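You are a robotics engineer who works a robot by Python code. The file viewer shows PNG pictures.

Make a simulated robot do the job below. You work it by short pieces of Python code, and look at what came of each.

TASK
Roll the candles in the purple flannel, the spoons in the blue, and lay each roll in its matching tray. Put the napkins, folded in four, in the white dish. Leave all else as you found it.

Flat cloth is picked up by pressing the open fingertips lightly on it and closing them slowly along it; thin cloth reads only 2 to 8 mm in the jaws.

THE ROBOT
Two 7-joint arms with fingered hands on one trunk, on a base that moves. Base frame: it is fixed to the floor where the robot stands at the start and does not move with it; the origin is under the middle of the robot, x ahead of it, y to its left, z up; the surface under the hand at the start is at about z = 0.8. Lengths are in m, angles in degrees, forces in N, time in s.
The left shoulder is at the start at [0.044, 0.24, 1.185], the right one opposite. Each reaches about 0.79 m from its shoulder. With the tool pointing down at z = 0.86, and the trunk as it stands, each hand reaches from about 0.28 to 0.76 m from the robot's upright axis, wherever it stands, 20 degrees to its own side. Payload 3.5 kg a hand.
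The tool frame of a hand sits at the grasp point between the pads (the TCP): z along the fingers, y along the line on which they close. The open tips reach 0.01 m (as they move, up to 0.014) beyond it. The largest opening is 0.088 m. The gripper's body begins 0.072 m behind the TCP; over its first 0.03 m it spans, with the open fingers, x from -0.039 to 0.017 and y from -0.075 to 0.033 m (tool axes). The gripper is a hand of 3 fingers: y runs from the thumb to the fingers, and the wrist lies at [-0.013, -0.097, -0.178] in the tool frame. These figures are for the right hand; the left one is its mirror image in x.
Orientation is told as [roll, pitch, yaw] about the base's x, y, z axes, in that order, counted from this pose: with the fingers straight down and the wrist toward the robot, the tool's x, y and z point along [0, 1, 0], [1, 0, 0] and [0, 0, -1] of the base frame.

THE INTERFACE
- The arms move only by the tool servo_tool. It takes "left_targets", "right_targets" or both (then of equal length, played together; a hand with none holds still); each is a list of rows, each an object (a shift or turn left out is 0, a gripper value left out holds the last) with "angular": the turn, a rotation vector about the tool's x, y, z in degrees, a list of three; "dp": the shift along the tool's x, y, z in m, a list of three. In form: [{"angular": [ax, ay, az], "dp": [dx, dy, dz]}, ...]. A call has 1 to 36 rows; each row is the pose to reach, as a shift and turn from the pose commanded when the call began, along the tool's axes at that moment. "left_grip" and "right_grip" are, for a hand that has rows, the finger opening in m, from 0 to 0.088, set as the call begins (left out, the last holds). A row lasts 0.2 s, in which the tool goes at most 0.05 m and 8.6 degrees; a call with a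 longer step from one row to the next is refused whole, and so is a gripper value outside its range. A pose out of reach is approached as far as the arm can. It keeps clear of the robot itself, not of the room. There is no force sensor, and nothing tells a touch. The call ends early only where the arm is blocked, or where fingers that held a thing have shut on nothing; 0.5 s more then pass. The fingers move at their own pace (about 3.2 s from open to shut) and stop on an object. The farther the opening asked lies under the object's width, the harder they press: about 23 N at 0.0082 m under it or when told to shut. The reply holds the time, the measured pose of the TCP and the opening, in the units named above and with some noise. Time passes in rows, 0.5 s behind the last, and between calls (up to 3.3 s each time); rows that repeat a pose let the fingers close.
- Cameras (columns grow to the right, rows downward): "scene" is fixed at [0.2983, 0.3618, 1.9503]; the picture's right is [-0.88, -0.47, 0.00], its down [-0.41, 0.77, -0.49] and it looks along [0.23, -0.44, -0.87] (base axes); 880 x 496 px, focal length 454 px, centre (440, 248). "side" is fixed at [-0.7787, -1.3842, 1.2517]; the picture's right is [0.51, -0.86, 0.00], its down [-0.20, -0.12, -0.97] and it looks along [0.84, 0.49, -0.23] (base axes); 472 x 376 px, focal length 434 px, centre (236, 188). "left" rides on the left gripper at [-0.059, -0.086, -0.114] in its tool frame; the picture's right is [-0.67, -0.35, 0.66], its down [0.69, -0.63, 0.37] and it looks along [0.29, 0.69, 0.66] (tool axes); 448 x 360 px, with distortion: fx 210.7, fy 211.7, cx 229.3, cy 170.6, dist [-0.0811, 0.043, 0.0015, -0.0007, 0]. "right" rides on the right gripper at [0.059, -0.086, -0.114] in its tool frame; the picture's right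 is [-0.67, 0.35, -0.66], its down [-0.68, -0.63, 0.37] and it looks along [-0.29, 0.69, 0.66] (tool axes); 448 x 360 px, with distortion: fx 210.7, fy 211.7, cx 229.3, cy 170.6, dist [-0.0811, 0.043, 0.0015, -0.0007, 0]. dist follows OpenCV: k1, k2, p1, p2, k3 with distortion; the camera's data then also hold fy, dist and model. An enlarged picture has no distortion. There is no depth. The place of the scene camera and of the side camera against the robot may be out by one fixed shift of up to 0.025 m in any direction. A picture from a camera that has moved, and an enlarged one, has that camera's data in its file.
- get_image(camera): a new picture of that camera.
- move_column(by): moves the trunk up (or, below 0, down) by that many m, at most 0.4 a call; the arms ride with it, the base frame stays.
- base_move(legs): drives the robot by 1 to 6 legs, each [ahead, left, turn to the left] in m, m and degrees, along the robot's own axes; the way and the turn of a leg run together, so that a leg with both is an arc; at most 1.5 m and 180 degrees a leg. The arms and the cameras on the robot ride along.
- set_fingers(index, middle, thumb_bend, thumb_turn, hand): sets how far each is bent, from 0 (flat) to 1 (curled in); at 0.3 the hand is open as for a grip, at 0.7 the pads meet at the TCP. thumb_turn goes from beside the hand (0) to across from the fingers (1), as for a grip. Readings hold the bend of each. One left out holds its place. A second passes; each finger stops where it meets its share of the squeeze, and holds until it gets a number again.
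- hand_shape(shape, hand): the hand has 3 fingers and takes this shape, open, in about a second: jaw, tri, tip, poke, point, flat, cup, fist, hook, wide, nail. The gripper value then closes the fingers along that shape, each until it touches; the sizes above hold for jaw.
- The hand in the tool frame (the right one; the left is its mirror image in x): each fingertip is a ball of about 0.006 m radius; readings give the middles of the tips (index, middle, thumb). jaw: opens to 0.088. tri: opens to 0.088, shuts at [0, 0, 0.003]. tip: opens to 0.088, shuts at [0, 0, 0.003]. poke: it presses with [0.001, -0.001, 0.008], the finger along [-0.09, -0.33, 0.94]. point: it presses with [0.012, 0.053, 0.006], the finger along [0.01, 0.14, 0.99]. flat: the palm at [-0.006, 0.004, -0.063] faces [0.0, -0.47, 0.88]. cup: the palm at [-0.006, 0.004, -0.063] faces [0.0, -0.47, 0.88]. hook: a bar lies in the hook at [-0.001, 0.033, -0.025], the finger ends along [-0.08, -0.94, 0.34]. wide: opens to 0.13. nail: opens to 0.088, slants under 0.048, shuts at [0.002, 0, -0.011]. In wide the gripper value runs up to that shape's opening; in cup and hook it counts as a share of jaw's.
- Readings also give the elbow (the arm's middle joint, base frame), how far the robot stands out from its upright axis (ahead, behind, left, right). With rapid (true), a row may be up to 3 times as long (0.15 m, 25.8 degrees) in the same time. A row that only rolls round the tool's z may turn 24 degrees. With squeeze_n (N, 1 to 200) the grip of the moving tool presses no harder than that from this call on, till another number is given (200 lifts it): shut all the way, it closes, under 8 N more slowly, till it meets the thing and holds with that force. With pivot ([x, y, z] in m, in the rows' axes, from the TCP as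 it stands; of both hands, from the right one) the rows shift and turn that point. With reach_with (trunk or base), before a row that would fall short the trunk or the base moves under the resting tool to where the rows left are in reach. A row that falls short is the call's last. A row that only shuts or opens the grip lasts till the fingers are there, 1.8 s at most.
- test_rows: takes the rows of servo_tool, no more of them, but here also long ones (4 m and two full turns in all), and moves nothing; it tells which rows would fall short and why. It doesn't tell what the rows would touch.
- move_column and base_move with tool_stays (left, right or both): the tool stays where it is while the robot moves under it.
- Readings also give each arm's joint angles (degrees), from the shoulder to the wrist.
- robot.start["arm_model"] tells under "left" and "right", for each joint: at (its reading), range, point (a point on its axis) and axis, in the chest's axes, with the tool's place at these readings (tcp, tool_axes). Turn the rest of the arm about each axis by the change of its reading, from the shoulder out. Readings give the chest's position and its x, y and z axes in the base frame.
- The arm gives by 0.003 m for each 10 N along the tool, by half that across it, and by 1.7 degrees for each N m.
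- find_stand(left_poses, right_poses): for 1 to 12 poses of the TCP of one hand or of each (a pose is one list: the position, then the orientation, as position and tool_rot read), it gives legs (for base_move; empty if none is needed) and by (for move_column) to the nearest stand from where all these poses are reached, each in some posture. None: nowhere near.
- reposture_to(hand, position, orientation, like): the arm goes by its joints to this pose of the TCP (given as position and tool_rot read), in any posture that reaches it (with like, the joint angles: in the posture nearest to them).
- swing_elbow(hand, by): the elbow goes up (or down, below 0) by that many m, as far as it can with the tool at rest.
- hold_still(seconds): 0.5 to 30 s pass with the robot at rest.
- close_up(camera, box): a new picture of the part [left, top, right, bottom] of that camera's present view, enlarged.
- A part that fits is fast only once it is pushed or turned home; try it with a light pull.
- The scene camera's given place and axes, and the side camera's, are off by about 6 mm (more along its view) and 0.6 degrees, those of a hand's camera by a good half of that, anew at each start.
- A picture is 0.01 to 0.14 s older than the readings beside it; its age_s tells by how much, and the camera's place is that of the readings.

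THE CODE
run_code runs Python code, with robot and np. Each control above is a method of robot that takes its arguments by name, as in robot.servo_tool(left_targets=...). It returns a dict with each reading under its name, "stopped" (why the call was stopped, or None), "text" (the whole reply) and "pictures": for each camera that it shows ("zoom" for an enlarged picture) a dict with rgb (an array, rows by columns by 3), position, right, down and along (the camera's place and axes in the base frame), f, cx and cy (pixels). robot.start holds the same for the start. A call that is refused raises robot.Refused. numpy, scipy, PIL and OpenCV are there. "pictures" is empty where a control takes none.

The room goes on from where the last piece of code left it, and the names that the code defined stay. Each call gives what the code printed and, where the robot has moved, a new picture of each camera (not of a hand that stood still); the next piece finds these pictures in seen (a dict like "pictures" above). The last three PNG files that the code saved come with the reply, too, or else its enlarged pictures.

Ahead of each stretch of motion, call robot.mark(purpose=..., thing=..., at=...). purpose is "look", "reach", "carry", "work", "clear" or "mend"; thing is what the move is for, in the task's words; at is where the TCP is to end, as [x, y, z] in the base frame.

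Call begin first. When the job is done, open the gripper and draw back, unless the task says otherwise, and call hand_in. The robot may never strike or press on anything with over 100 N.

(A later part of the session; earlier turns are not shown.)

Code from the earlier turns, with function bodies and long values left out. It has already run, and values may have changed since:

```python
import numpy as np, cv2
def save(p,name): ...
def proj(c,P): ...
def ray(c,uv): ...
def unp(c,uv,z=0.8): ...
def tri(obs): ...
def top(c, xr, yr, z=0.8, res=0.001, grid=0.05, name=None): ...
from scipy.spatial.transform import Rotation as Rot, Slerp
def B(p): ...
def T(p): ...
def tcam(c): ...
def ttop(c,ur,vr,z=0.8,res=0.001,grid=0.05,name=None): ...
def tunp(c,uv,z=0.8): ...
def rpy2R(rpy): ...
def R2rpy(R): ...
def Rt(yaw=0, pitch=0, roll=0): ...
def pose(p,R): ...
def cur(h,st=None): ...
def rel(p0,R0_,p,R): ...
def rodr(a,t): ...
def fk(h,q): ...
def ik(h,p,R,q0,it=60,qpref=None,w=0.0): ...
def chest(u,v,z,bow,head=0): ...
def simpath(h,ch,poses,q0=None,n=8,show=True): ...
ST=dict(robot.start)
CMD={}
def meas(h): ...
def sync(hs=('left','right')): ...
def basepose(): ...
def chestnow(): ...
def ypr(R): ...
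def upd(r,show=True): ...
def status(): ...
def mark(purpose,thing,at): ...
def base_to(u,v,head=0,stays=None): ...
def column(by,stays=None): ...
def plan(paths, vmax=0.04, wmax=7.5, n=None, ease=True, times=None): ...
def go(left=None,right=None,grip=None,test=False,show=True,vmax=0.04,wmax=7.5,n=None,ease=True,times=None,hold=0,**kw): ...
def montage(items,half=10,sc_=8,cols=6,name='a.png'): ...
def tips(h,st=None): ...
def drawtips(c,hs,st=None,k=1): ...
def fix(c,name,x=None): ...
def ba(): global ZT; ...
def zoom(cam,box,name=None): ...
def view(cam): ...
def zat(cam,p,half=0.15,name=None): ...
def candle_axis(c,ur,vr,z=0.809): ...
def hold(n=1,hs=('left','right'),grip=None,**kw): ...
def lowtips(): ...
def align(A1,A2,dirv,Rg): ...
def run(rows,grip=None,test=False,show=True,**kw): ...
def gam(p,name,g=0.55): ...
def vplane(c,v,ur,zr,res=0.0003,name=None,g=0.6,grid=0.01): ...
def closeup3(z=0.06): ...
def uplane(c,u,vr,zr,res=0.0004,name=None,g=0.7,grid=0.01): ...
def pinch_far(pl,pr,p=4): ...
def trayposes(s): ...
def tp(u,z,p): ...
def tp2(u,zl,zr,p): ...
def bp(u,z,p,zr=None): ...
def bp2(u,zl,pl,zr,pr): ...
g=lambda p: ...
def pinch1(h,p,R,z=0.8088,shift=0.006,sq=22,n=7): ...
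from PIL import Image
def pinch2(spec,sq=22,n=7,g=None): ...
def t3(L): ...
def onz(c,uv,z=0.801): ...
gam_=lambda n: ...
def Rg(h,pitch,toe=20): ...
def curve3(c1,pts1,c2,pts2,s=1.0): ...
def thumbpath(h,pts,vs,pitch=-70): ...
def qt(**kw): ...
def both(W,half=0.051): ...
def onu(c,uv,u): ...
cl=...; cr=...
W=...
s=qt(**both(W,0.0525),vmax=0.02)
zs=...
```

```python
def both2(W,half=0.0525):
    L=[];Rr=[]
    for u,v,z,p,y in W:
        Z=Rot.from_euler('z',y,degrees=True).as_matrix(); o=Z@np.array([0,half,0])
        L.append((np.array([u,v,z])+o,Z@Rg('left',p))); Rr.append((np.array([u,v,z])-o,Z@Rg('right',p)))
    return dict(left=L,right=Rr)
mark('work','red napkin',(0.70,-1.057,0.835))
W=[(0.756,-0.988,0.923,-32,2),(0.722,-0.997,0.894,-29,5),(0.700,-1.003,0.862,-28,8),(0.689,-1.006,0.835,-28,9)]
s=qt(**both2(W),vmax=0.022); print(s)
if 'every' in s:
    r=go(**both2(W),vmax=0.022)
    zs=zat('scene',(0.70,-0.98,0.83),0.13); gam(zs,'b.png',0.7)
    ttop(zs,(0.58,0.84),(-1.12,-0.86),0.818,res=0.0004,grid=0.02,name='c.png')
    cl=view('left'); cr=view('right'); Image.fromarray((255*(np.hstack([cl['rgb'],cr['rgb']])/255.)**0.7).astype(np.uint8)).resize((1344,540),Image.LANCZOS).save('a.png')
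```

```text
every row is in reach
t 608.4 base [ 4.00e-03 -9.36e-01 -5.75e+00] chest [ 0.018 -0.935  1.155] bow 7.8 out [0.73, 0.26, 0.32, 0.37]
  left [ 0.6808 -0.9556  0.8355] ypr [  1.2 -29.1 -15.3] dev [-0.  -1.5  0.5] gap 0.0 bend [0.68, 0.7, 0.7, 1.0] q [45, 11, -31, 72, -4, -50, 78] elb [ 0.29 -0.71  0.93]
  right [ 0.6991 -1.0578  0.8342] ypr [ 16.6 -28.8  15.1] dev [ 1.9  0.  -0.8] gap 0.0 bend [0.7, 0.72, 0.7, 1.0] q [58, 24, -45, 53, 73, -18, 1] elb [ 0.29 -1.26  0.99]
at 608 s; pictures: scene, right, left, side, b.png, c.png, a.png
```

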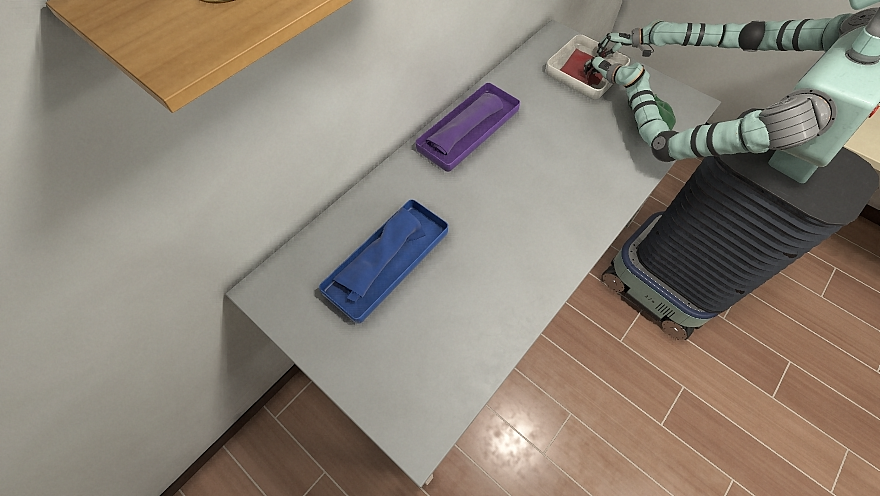

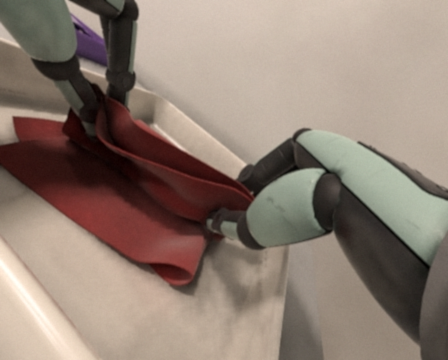

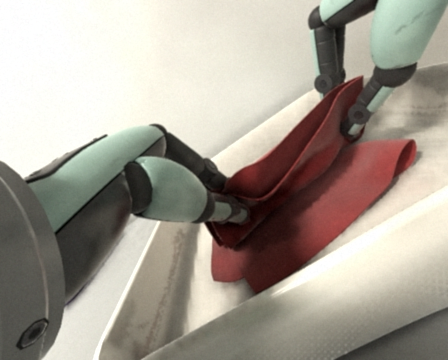

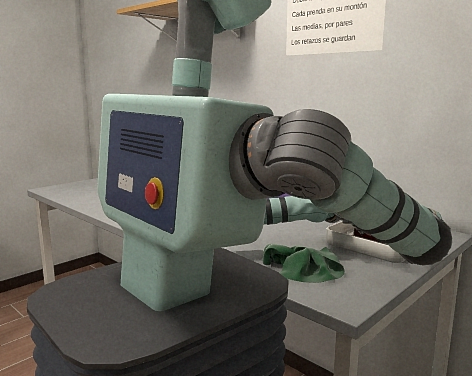

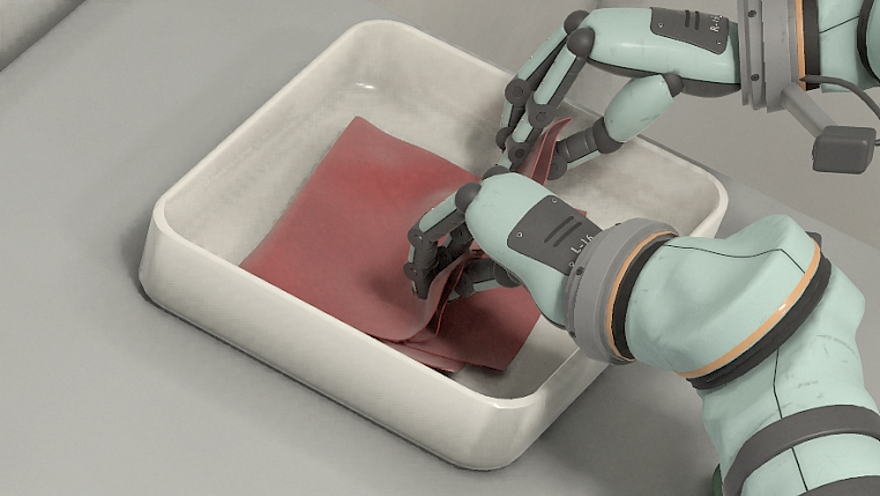

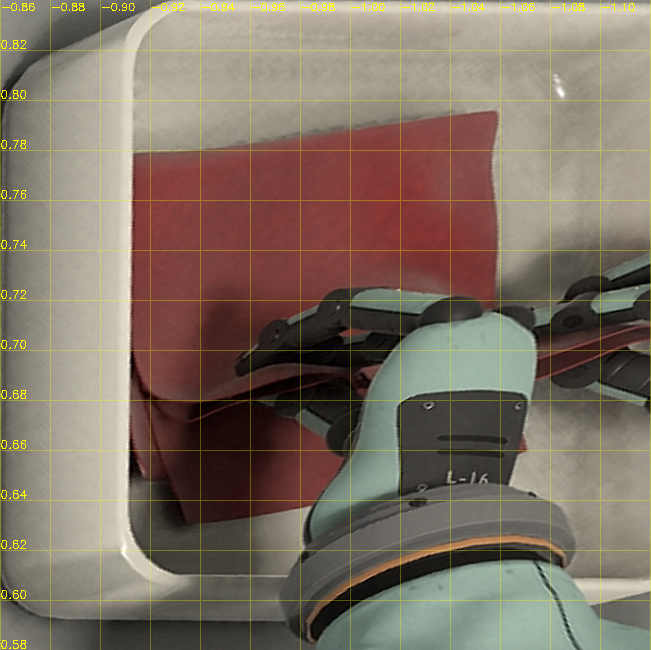

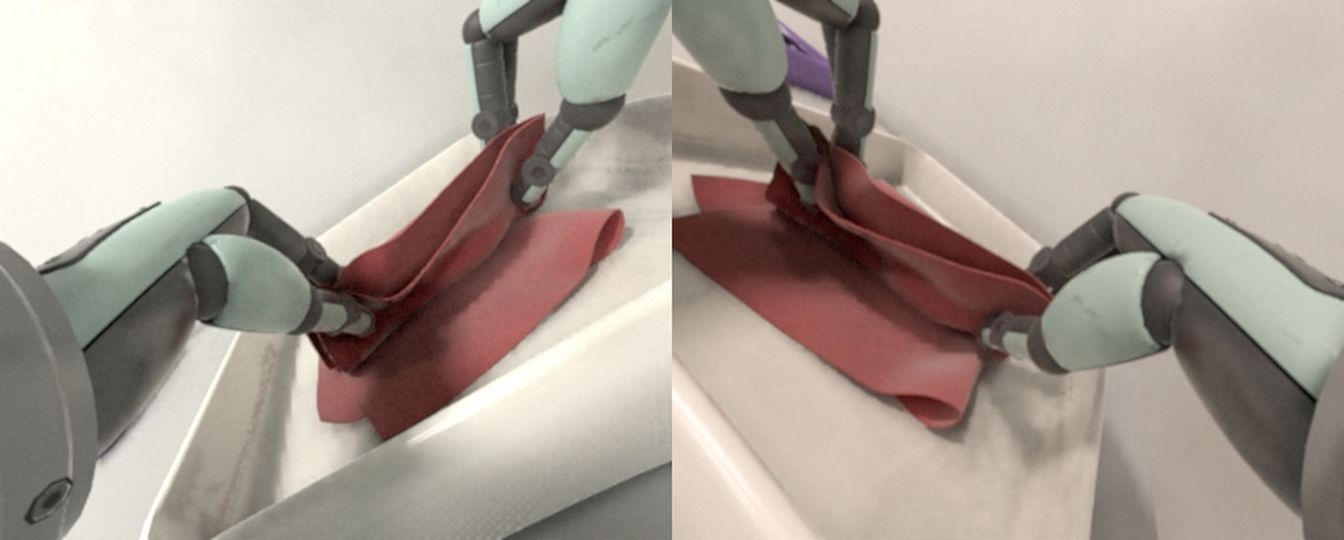

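```python
mark('clear','red napkin',(0.64,-1.06,0.90))
r=go(**both2([(0.685,-1.0065,0.840,-28,9)]),n=3,grip=0.024)
cl=view('left'); cr=view('right'); Image.fromarray((255*(np.hstack([cl['rgb'],cr['rgb']])/255.)**0.7).astype(np.uint8)).resize((1344,540),Image.LANCZOS).save('a.png')
zs=zat('scene',(0.70,-0.98,0.83),0.13); gam(zs,'b.png',0.7)
```

```text
t 610.0 base [ 4.00e-03 -9.36e-01 -5.75e+00] chest [ 0.018 -0.935  1.155] bow 7.8 out [0.74, 0.26, 0.33, 0.38]
  left [ 0.6773 -0.955   0.8401] ypr [  1.  -29.1 -15.2] dev [ 0.5 -0.4  0.1] gap 0.0248 bend [0.59, 0.59, 0.59, 1.0] q [45, 11, -31, 74, -3, -51, 77] elb [ 0.29 -0.71  0.93]
  right [ 0.6928 -1.0576  0.8411] ypr [ 16.7 -28.8  15. ] dev [-0.4  0.7  1.1] gap 0.0231 bend [0.59, 0.59, 0.6, 1.0] q [57, 25, -43, 57, 66, -21, 7] elb [ 0.28 -1.26  0.99]
at 610 s; pictures: scene, right, left, side, a.png, b.png
```

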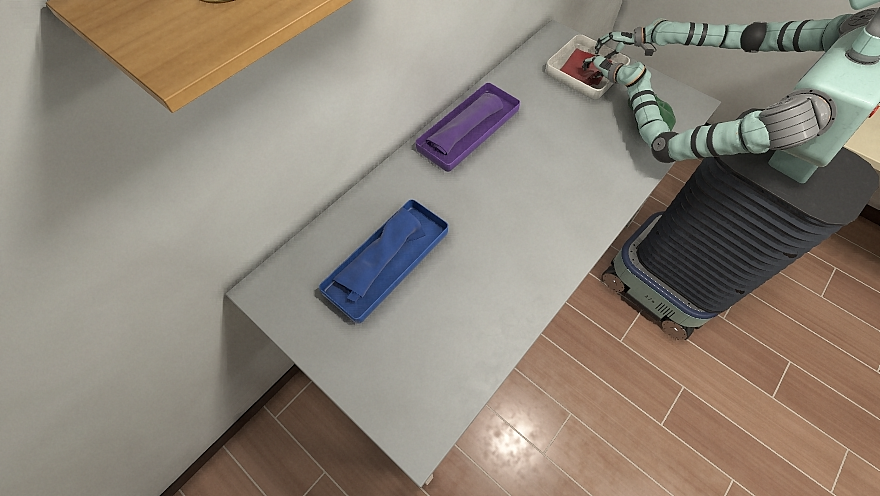

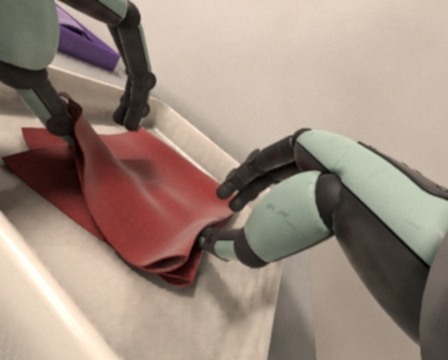

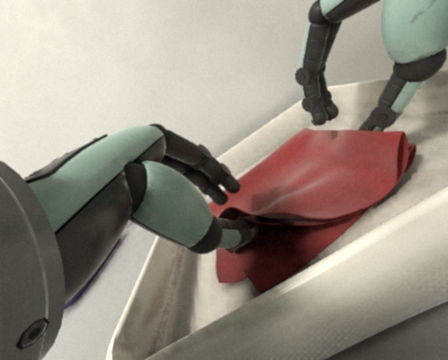

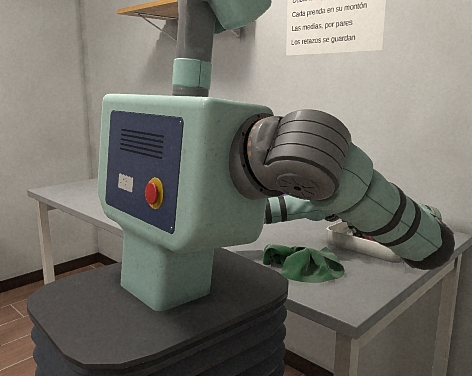

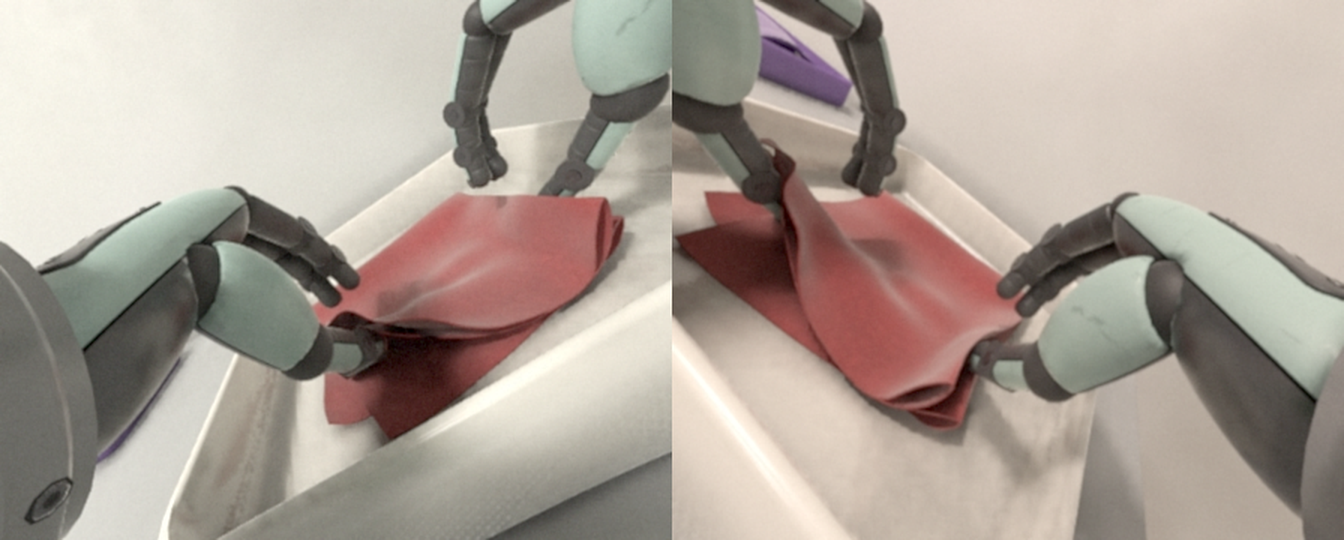

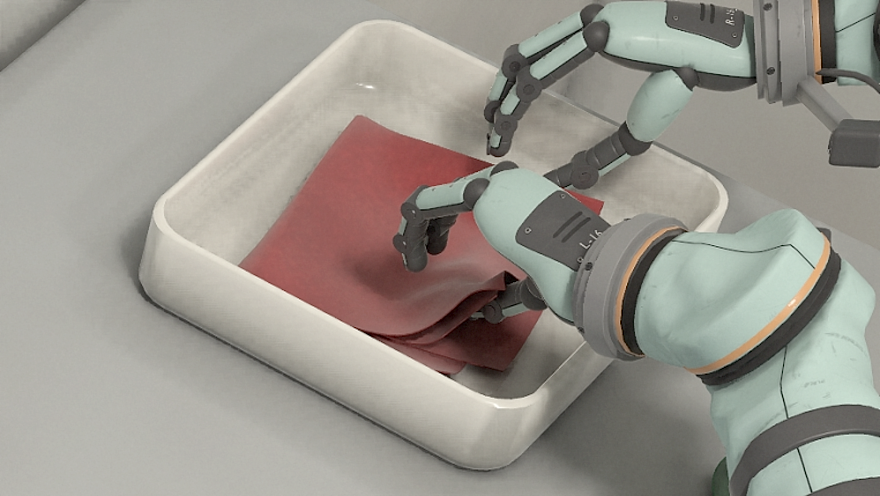

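```python
pL,RLc=CMD['left']; pR,RRc=CMD['right']
pl=[(pL+[-0.017,0.006,0.013],RLc),(pL+[-0.04,0.015,0.045],RLc),((0.58,-0.88,0.96),Rt(-10,-15,-5))]
pr=[(pR+[-0.006,-0.008,0.018],RRc),(pR+[-0.025,-0.012,0.05],RRc),((0.60,-1.08,0.96),Rt(15,-15,5))]
s=qt(left=pl,right=pr,vmax=0.025); print(s)
if 'every' in s:
    r=go(left=pl,right=pr,vmax=0.025)
    zs=zat('scene',(0.70,-0.98,0.83),0.13); gam(zs,'b.png',0.7)
    cl=view('left'); cr=view('right'); ttop(cr,(0.58,0.84),(-1.12,-0.86),0.815,res=0.0004,grid=0.02,name='c.png')
    ttop(cl,(0.58,0.84),(-1.12,-0.86),0.815,res=0.0004,grid=0.02,name='a.png')
```

```text
every row is in reach
t 612.6 base [ 4.00e-03 -9.36e-01 -5.75e+00] chest [ 0.018 -0.935  1.154] bow 7.8 out [0.65, 0.26, 0.36, 0.44]
  left [ 0.5794 -0.8797  0.9603] ypr [-10.2 -15.   -5. ] dev [-0.6  0.3  0.3] gap 0.0248 bend [0.59, 0.59, 0.59, 1.0] q [42, 18, -17, 112, 44, -106, 65] elb [ 0.29 -0.66  0.93]
  right [ 0.5995 -1.0798  0.9609] ypr [ 15.3 -15.3   4.9] dev [-0.5  0.2  0.9] gap 0.0231 bend [0.59, 0.59, 0.6, 1.0] q [55, 36, -34, 99, 58, -77, 55] elb [ 0.27 -1.32  1.01]
at 613 s; pictures: scene, right, left, side, b.png, c.png, a.png
```

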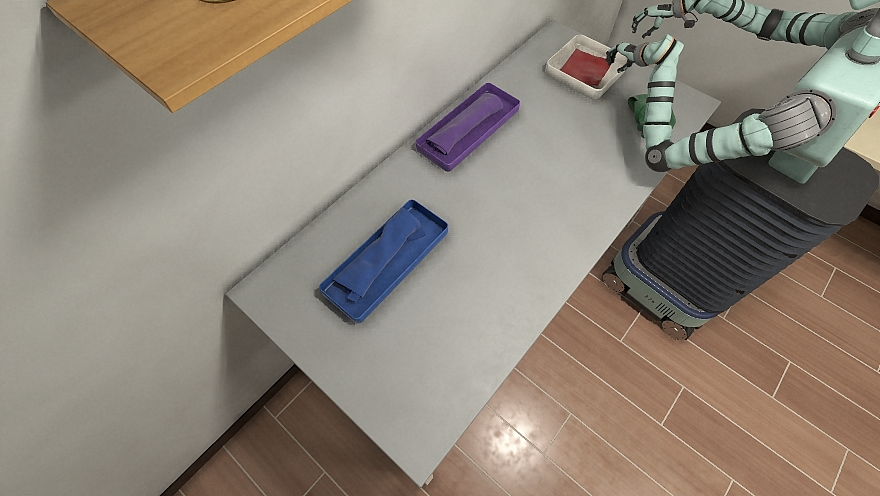

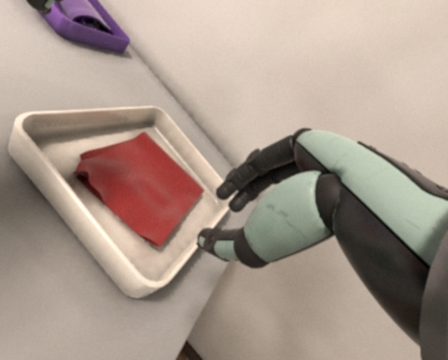

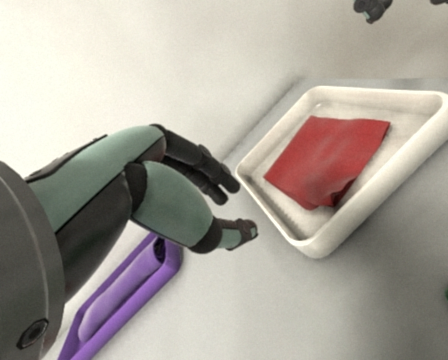

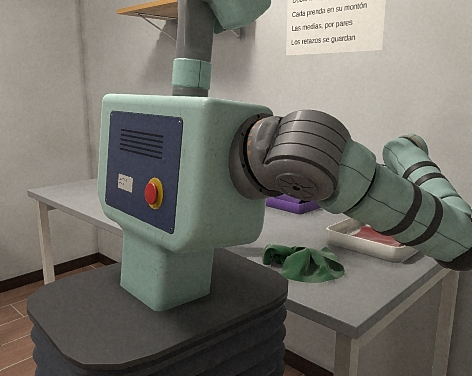

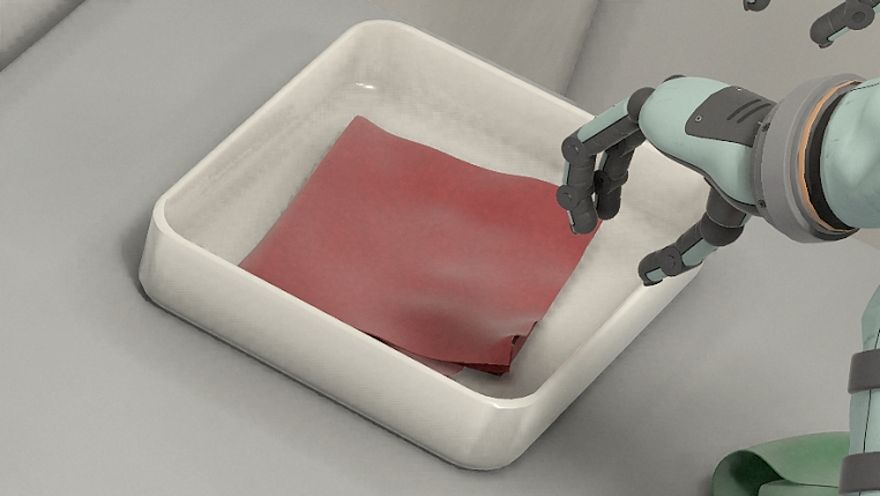

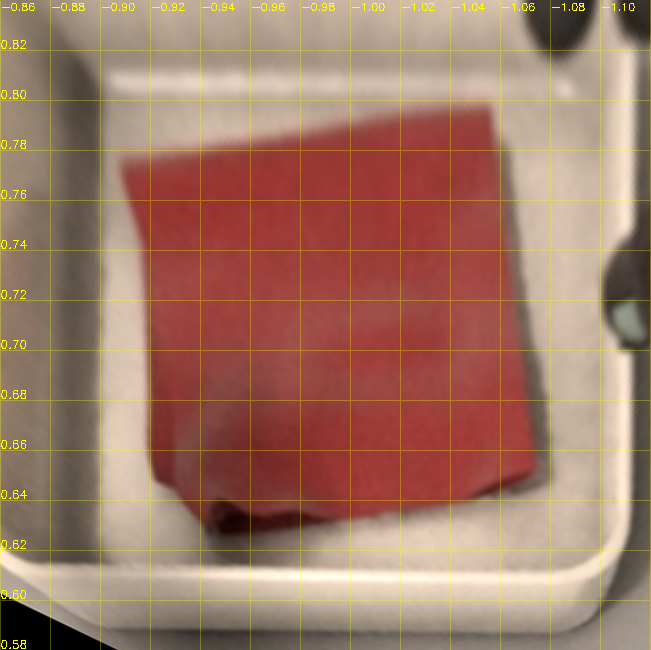

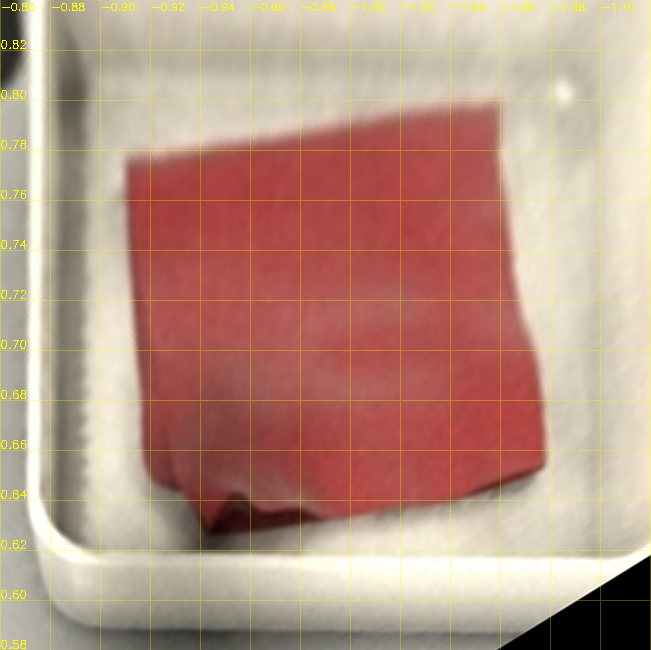

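```python
zb=zoom('side',[258,228,350,298]); Image.fromarray((255*(zb['rgb']/255.)**0.65).astype(np.uint8)).resize((944,752),Image.LANCZOS).save('a.png')
zs=zat('scene',(0.42,-0.94,0.83),0.12); gam(zs,'b.png',0.65)
```

```text
at 613 s; pictures: a.png, b.png
```

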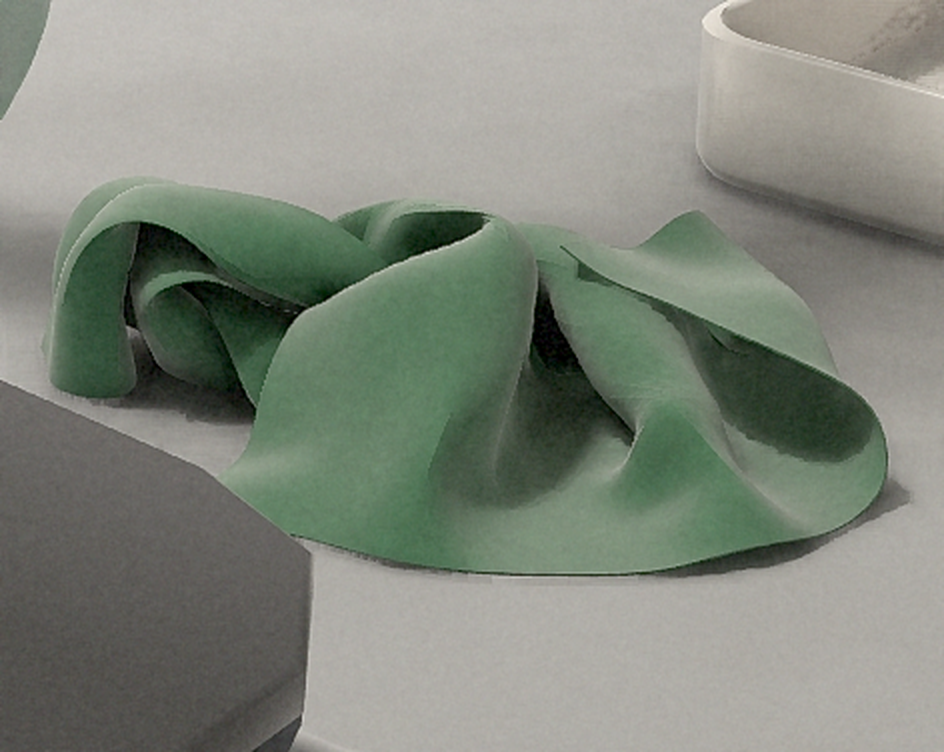

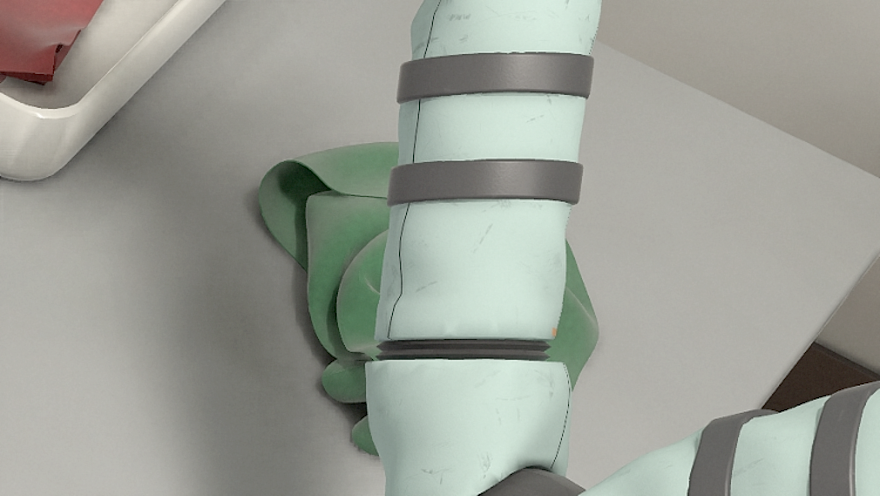

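```python
mark('reach','green napkin',(0.345,-0.915,0.81))
u0,v0_,h0=basepose(); print(u0,v0_,h0)
def base_arc(u,v,head):
    u0,v0,h0=basepose(); a=np.radians(h0); d=np.array([u-u0,v-v0]); th=np.radians(head-h0)
    loc=np.array([d[0]*np.cos(a)+d[1]*np.sin(a),-d[0]*np.sin(a)+d[1]*np.cos(a)])
    if abs(th)>1e-4:
        V=np.array([[np.sin(th),-(1-np.cos(th))],[1-np.cos(th),np.sin(th)]])/th; loc=np.linalg.solve(V,loc)
    r=robot.base_move(legs=[[float(loc[0]),float(loc[1]),float(head-h0)]]); upd(r,False); sync(); status(); print('stopped:',r.get('stopped')); return r
base_arc(-0.09,-0.765,0)
pl=[((0.40,-0.62,0.99),Rt(-30,-10,-2)),((0.30,-0.66,0.99),Rt(-55,-8,-2))]
pr=[((0.43,-0.92,0.98),Rt(50,-10,2)),((0.33,-0.99,0.95),Rt(80,-3,2))]
simpath('left',chestnow(),pl,ST['left_joint angles']); simpath('right',chestnow(),pr,ST['right_joint angles'])
print(qt(left=pl,right=pr))
zs=zat('scene',(0.42,-0.94,0.83),0.12); gam(zs,'b.png',0.65)
```

```text
0.004128917012408711 -0.9358187068253684 -5.750000000000002
t 614.8 base [-0.087 -0.761 -0.05 ] chest [-0.073 -0.762  1.154] bow 7.8 out [0.65, 0.26, 0.36, 0.44]
  left [ 0.481  -0.6497  0.9598] ypr [ -4.4 -15.   -5. ] dev [0. 0. 0.] gap 0.0248 bend [0.59, 0.59, 0.59, 1.0] q [42, 18, -17, 112, 44, -105, 65] elb [ 0.17 -0.46  0.93]
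  right [ 0.5204 -0.8464  0.9607] ypr [ 21.  -14.8   5. ] dev [0. 0. 0.] gap 0.0231 bend [0.59, 0.59, 0.6, 1.0] q [55, 36, -34, 99, 59, -78, 55] elb [ 0.22 -1.12  1.01]
stopped: None
left [ 0.4  -0.62  0.99] q [  38.   29.   -8.  125.   79. -115.   53.] err 0.000 0.0 worst 0.000 elbow [ 0.16 -0.4   0.94] wrist [ 0.3  -0.54  1.15]
left [ 0.3  -0.66  0.99] q [  36.   33.  -11.  137.   99. -117.   48.] err 0.000 0.0 worst 0.000 elbow [ 0.14 -0.38  0.94] wrist [ 0.25 -0.55  1.15]
right [ 0.43 -0.92  0.98] q [ 48.  56. -27. 110.  96. -75.  20.] err 0.000 0.0 worst 0.000 elbow [ 0.16 -1.21  1.04] wrist [ 0.36 -1.03  1.14]
right [ 0.33 -0.99  0.95] q [ 35.  68. -20. 114. 127. -87. -13.] err 0.000 0.0 worst 0.000 elbow [ 0.1  -1.26  1.06] wrist [ 0.33 -1.1   1.12]
every row is in reach
at 615 s; pictures: scene, right, left, side, b.png
```

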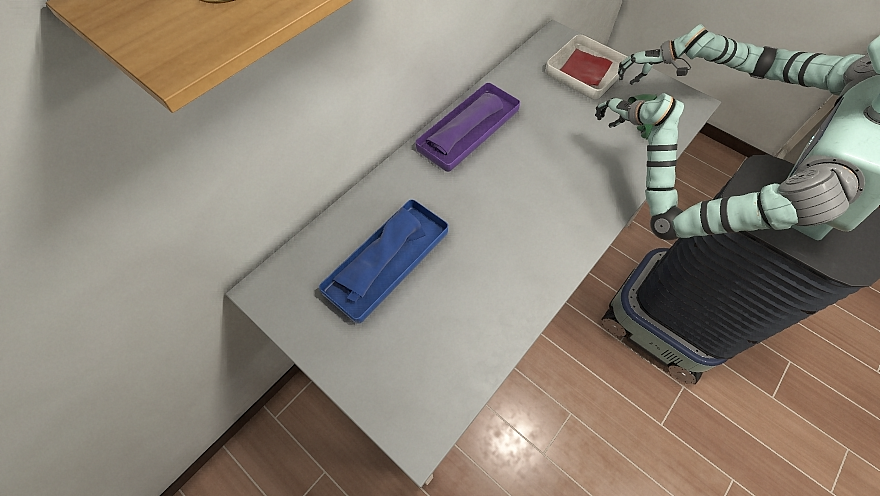

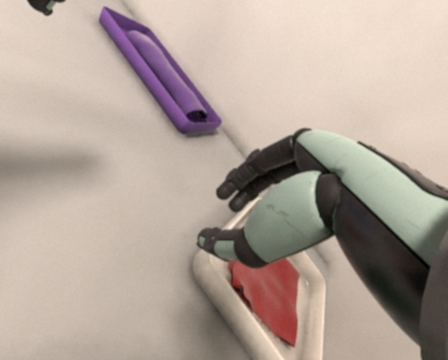

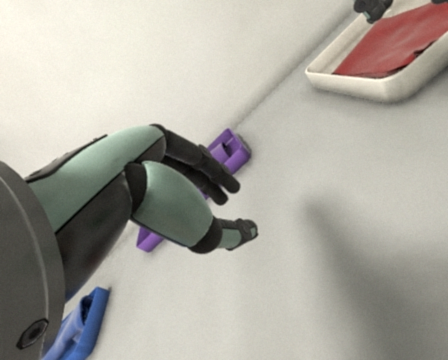

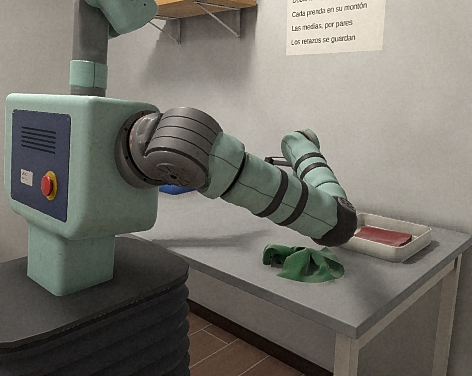

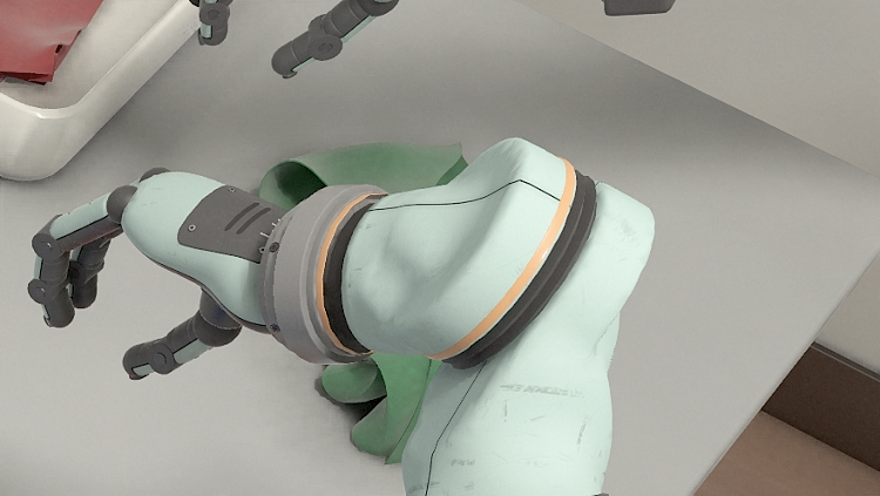

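```python
r=robot.swing_elbow(hand='left',by=0.16); upd(r,False); sync(); status()
pl=[((0.42,-0.70,0.96),Rt(-35,-10,-2)),((0.38,-0.77,0.94),Rt(-62,-4,-2))]
pr=[((0.43,-0.93,0.98),Rt(50,-10,2)),((0.36,-0.99,0.95),Rt(85,-2,2))]
s=qt(left=pl,right=pr); print(s)
if 'every' in s:
    r=go(left=pl,right=pr,grip=0.034)
    cl=view('left'); cr=view('right'); Image.fromarray((255*(np.hstack([cl['rgb'],cr['rgb']])/255.)**0.7).astype(np.uint8)).resize((1792,720),Image.LANCZOS).save('a.png')
```

```text
t 616.1 base [-0.087 -0.761 -0.05 ] chest [-0.073 -0.762  1.155] bow 7.8 out [0.65, 0.26, 0.48, 0.44]
  left [ 0.481  -0.6497  0.9599] ypr [ -4.3 -15.1  -5. ] dev [0. 0. 0.] gap 0.0248 bend [0.59, 0.59, 0.59, 1.0] q [66, 52, -57, 113, 54, -85, 98] elb [ 0.22 -0.35  1.09]
  right [ 0.5202 -0.8465  0.9608] ypr [ 21.  -14.8   5. ] dev [0. 0. 0.] gap 0.0231 bend [0.59, 0.59, 0.6, 1.0] q [55, 36, -34, 99, 59, -78, 55] elb [ 0.22 -1.12  1.01]
every row is in reach
t 619.1 base [-0.087 -0.761 -0.05 ] chest [-0.073 -0.763  1.154] bow 7.8 out [0.51, 0.26, 0.43, 0.56]
  left [ 0.3798 -0.7693  0.9397] ypr [-62.  -4.  -2.] dev [-0.2  0.7 -0.3] gap 0.0336 bend [0.55, 0.54, 0.55, 1.0] q [75, 46, -65, 109, 86, -61, 35] elb [ 0.25 -0.39  1.11]
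  right [ 0.3601 -0.9905  0.9496] ypr [85.1 -2.1  2.2] dev [ 0.1 -0.5 -0.4] gap 0.0319 bend [0.55, 0.55, 0.56, 1.0] q [43, 64, -25, 106, 132, -93, -18] elb [ 0.13 -1.25  1.06]
at 619 s; pictures: scene, right, left, side, a.png
```

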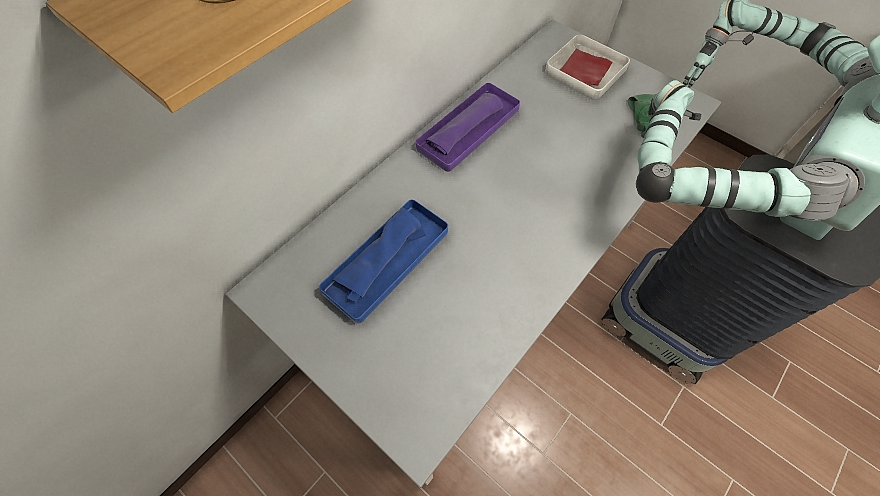

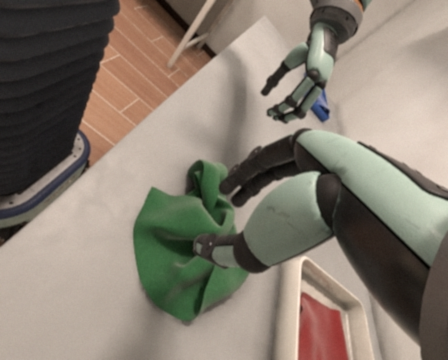

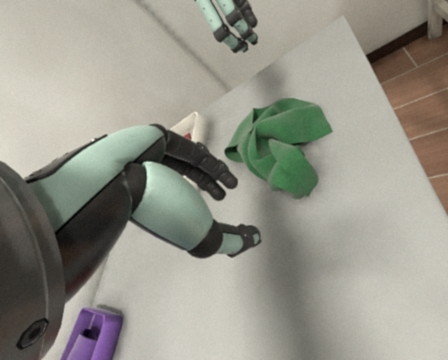

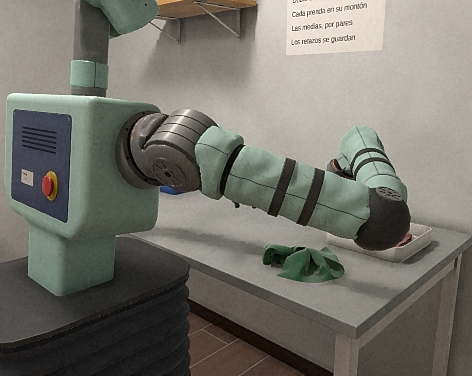

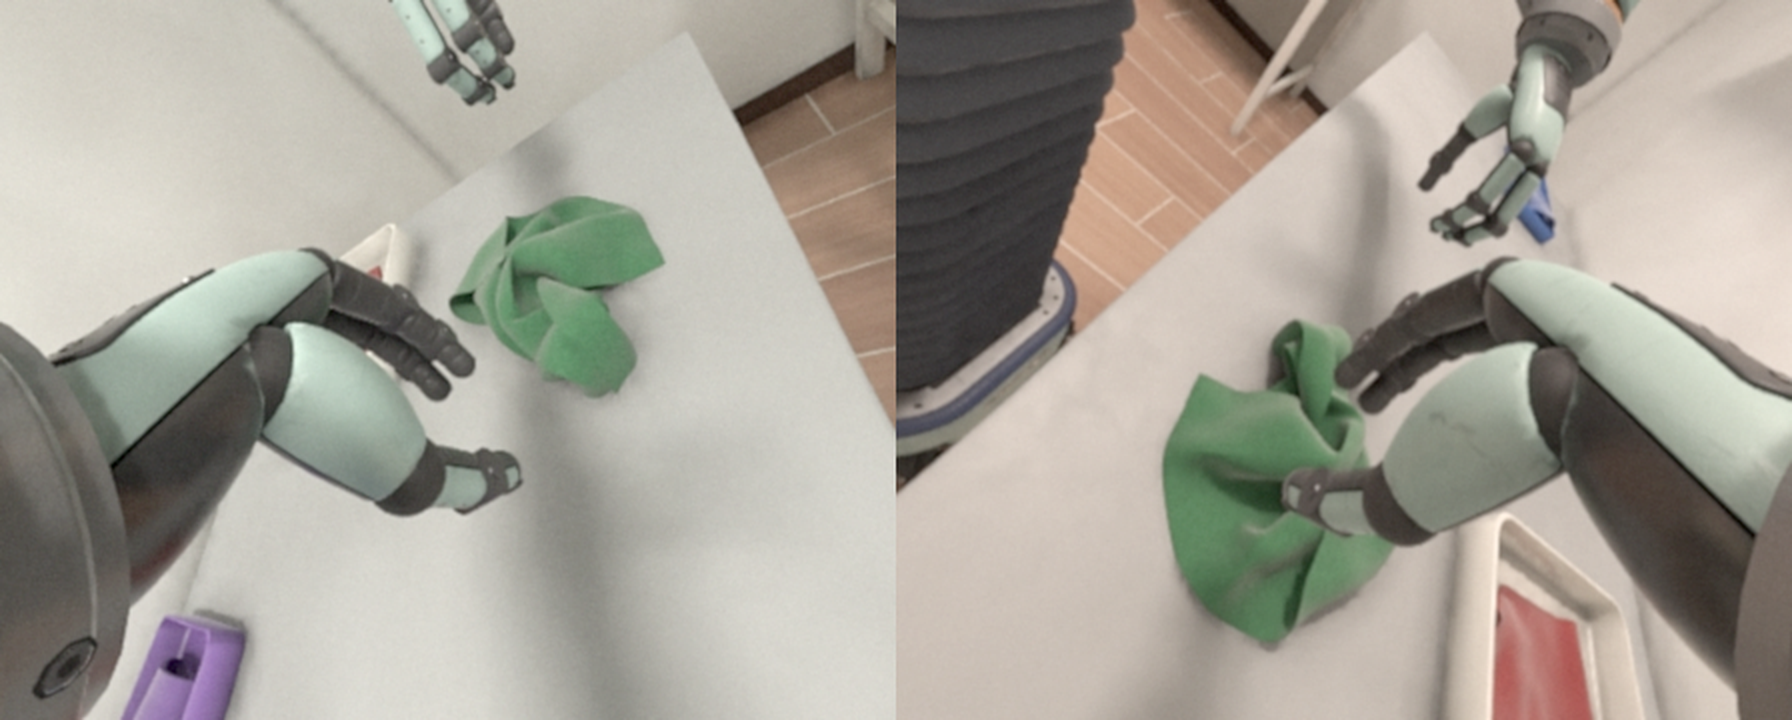

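```python
def big(z,name,g=0.6,s=2):
    a=(255*(z['rgb']/255.)**g).astype(np.uint8); Image.fromarray(a).resize((a.shape[1]*s,a.shape[0]*s),Image.LANCZOS).save(name)
zl=zoom('left',[220,92,340,204]); big(zl,'a.png')
zr=zoom('right',[120,150,260,330]); big(zr,'b.png')
zb=zoom('side',[258,228,350,298]); big(zb,'c.png')
```

```text
at 619 s; pictures: a.png, b.png, c.png
```

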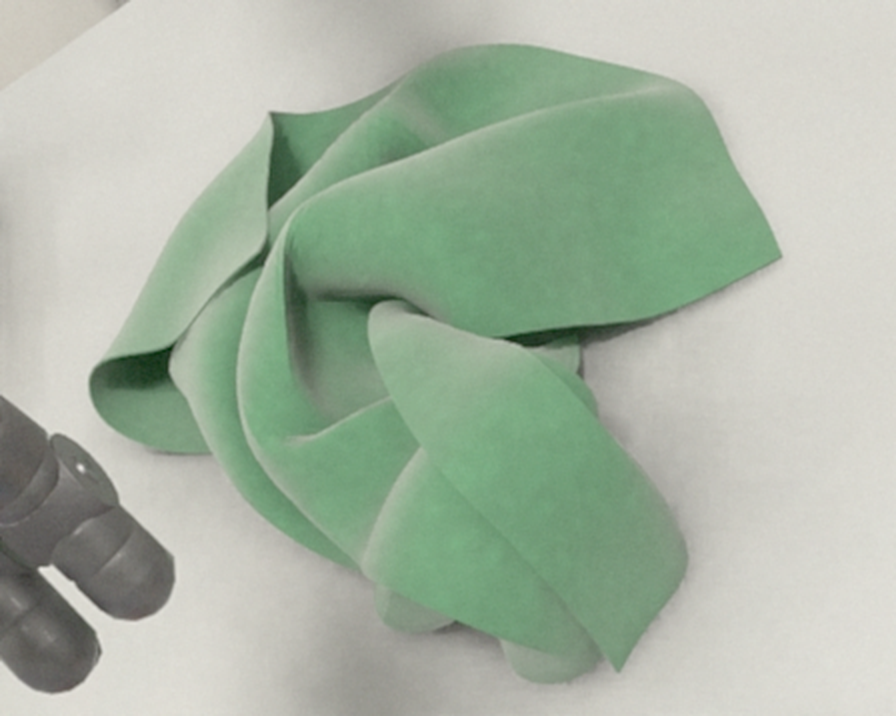

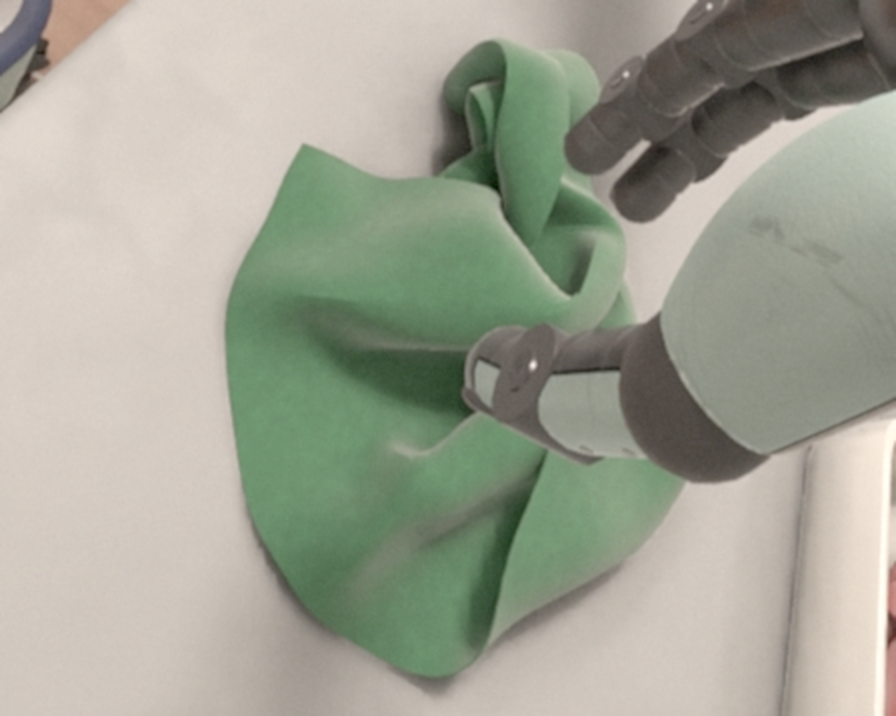

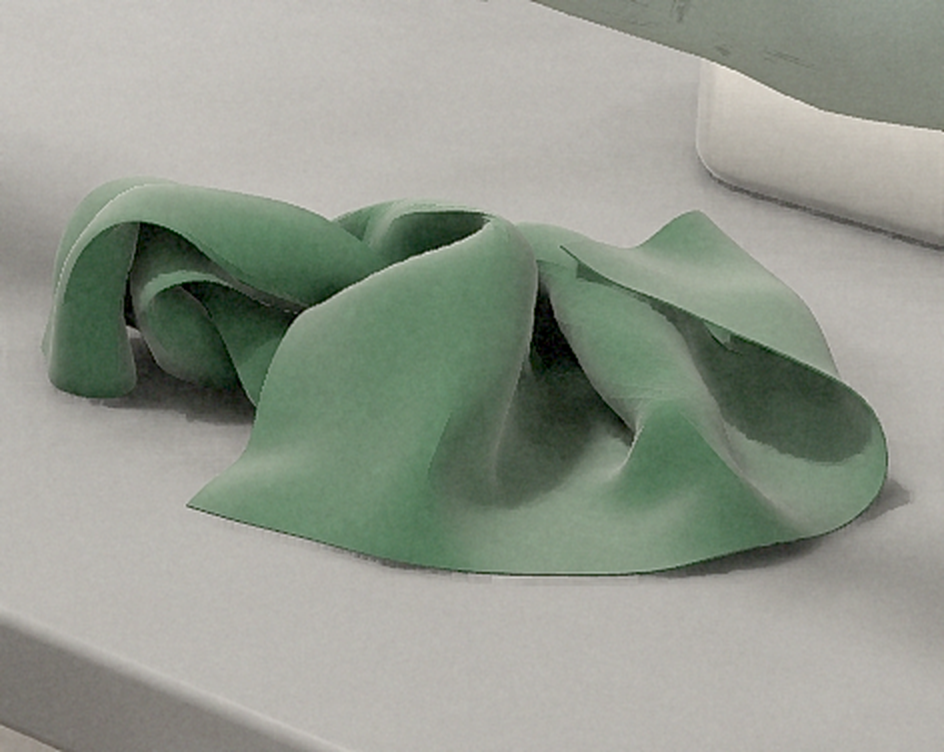

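```python
def t2(*obs):
    r_=tri([(c,(p[0]/2,p[1]/2)) for c,p in obs]); return T(r_[0]).round(4).tolist(),np.round(r_[1],4).tolist()
print('C1',t2((zl,(781,256)),(zr,(303,144)),(zb,(188,505))))
print('C4',t2((zl,(268,205)),(zb,(563,247))),t2((zl,(266,250)),(zb,(563,247))))
print('loop',t2((zl,(271,112)),(zb,(870,400))),t2((zr,(440,678)),(zb,(886,470))))
print('far',t2((zl,(100,365)),(zb,(692,211))))
print('C2?',t2((zl,(620,671)),(zb,(50,380))))
print('left edge of C1'); 
for x in curve3(zl,[(781,256),(740,275),(700,296),(660,315),(620,324),(560,329),(500,338)],zb,[(188,505),(215,480),(243,455),(255,410),(268,365),(298,315),(360,278)],0.5): print(x)
print('C4 edges')
for x in curve3(zl,[(270,130),(270,170),(268,205),(266,245),(230,282),(175,345)],zb,[(870,400),(830,372),(760,342),(680,305),(620,283),(590,268),(563,247)],0.5): print(x)
```

```text
C1 ([0.329, -0.9151, 0.8012], [0.0008, 0.0012, 0.001])
C4 ([0.4293, -0.9527, 0.8482], [0.0009, 0.0009]) ([0.4363, -0.9468, 0.8427], [0.0013, 0.0013])
loop ([0.4494, -1.0255, 0.8217], [0.0011, 0.0011]) ([0.4438, -1.0342, 0.8093], [0.0002, 0.0002])
far ([0.5001, -0.9448, 0.8338], [0.0004, 0.0004])
C2? ([0.3795, -0.8327, 0.7932], [0.0008, 0.0008])
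left edge of C1
([0.3298, -0.9149, 0.8011], 0.0005)
([0.338, -0.9134, 0.8016], 0.0)
([0.3468, -0.9117, 0.8021], 0.0001)
([0.3556, -0.9103, 0.8028], 0.0)
([0.363, -0.9082, 0.8076], 0.0)
([0.3728, -0.9051, 0.8176], 0.0)
([0.3838, -0.9033, 0.8247], 0.0)
C4 edges
([0.4403, -1.0008, 0.8332], 0.0)
([0.4369, -0.9788, 0.8381], 0.0)
([0.437, -0.9654, 0.8387], 0.0)
([0.439, -0.9531, 0.8384], 0.001)
([0.4567, -0.9558, 0.8292], 0.0)
([0.4936, -0.9651, 0.8083], 0.0)
at 619 s; pictures: none, as the robot has not moved
```

```python
RLg=Rt(-106,-4,-2)
pl=[((0.36,-0.86,0.915),Rt(-88,-4,-2)),((0.359,-0.908,0.87),Rt(-104,-4,-2)),((0.362,-0.912,0.832),RLg)]
pr=[((0.39,-1.04,0.955),Rt(70,-12,2)),((0.42,-1.07,0.95),Rt(55,-22,2)),((0.43,-1.075,0.94),Rt(45,-28,2))]
simpath('left',chestnow(),pl,ST['left_joint angles']); simpath('right',chestnow(),pr,ST['right_joint angles'])
s=qt(left=pl,right=pr,vmax=0.03); print(s)
if 'every' in s:
    mark('reach','green napkin',(0.351,-0.928,0.809))
    r=go(left=pl,right=pr,vmax=0.03)
    print(T(tips('left')).round(4).tolist())
    zl=zoom('left',[170,130,340,290]); big(zl,'a.png',0.7)
    zb=zoom('side',[258,228,330,290]); big(zb,'c.png',0.7)
```

```text
left [ 0.36  -0.86   0.915] q [ 77.  28. -66.  90. 104. -62.   0.] err 0.000 0.0 worst 0.000 elbow [ 0.27 -0.48  1.08] wrist [ 0.38 -0.75  1.09]
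left [ 0.359 -0.908  0.87 ] q [ 76.  13. -65.  69. 115. -70. -26.] err 0.000 0.0 worst 0.000 elbow [ 0.27 -0.55  1.05] wrist [ 0.4  -0.81  1.04]
left [ 0.362 -0.912  0.832] q [ 74.   9. -65.  61. 115. -70. -34.] err 0.000 0.0 worst 0.000 elbow [ 0.26 -0.57  1.04] wrist [ 0.41 -0.81  1.  ]
right [ 0.39  -1.04   0.955] q [ 32.  66. -13. 100. 131. -84. -23.] err 0.000 0.0 worst 0.000 elbow [ 0.1  -1.26  1.05] wrist [ 0.36 -1.17  1.11]
right [ 0.42 -1.07  0.95] q [ 23.  62.  -4.  97. 125. -70. -26.] err 0.000 0.0 worst 0.000 elbow [ 0.07 -1.26  1.02] wrist [ 0.35 -1.21  1.08]
right [ 0.43  -1.075  0.94 ] q [ 17.  58.  -0. 101. 115. -58. -25.] err 0.000 0.0 worst 0.000 elbow [ 0.05 -1.25  1.  ] wrist [ 0.32 -1.21  1.05]
every row is in reach
t 621.5 base [-0.087 -0.761 -0.05 ] chest [-0.073 -0.764  1.155] bow 7.7 out [0.55, 0.26, 0.3, 0.56]
  left [ 0.3608 -0.9123  0.8312] ypr [-105.9   -4.2   -2.1] dev [-1.2 -0.3 -0.8] gap 0.0336 bend [0.55, 0.54, 0.55, 1.0] q [73, 9, -64, 62, 114, -70, -33] elb [ 0.25 -0.57  1.03]
  right [ 0.4297 -1.0759  0.9396] ypr [ 44.8 -28.3   2.2] dev [-0.3 -0.9 -0.4] gap 0.0319 bend [0.55, 0.55, 0.56, 1.0] q [16, 57, 1, 101, 114, -60, -25] elb [ 0.04 -1.25  0.99]
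[[0.3506, -0.9329, 0.8302], [0.3626, -0.9367, 0.83], [0.3669, -0.8896, 0.8271]]
at 621 s; pictures: scene, right, left, side, a.png, c.png
```

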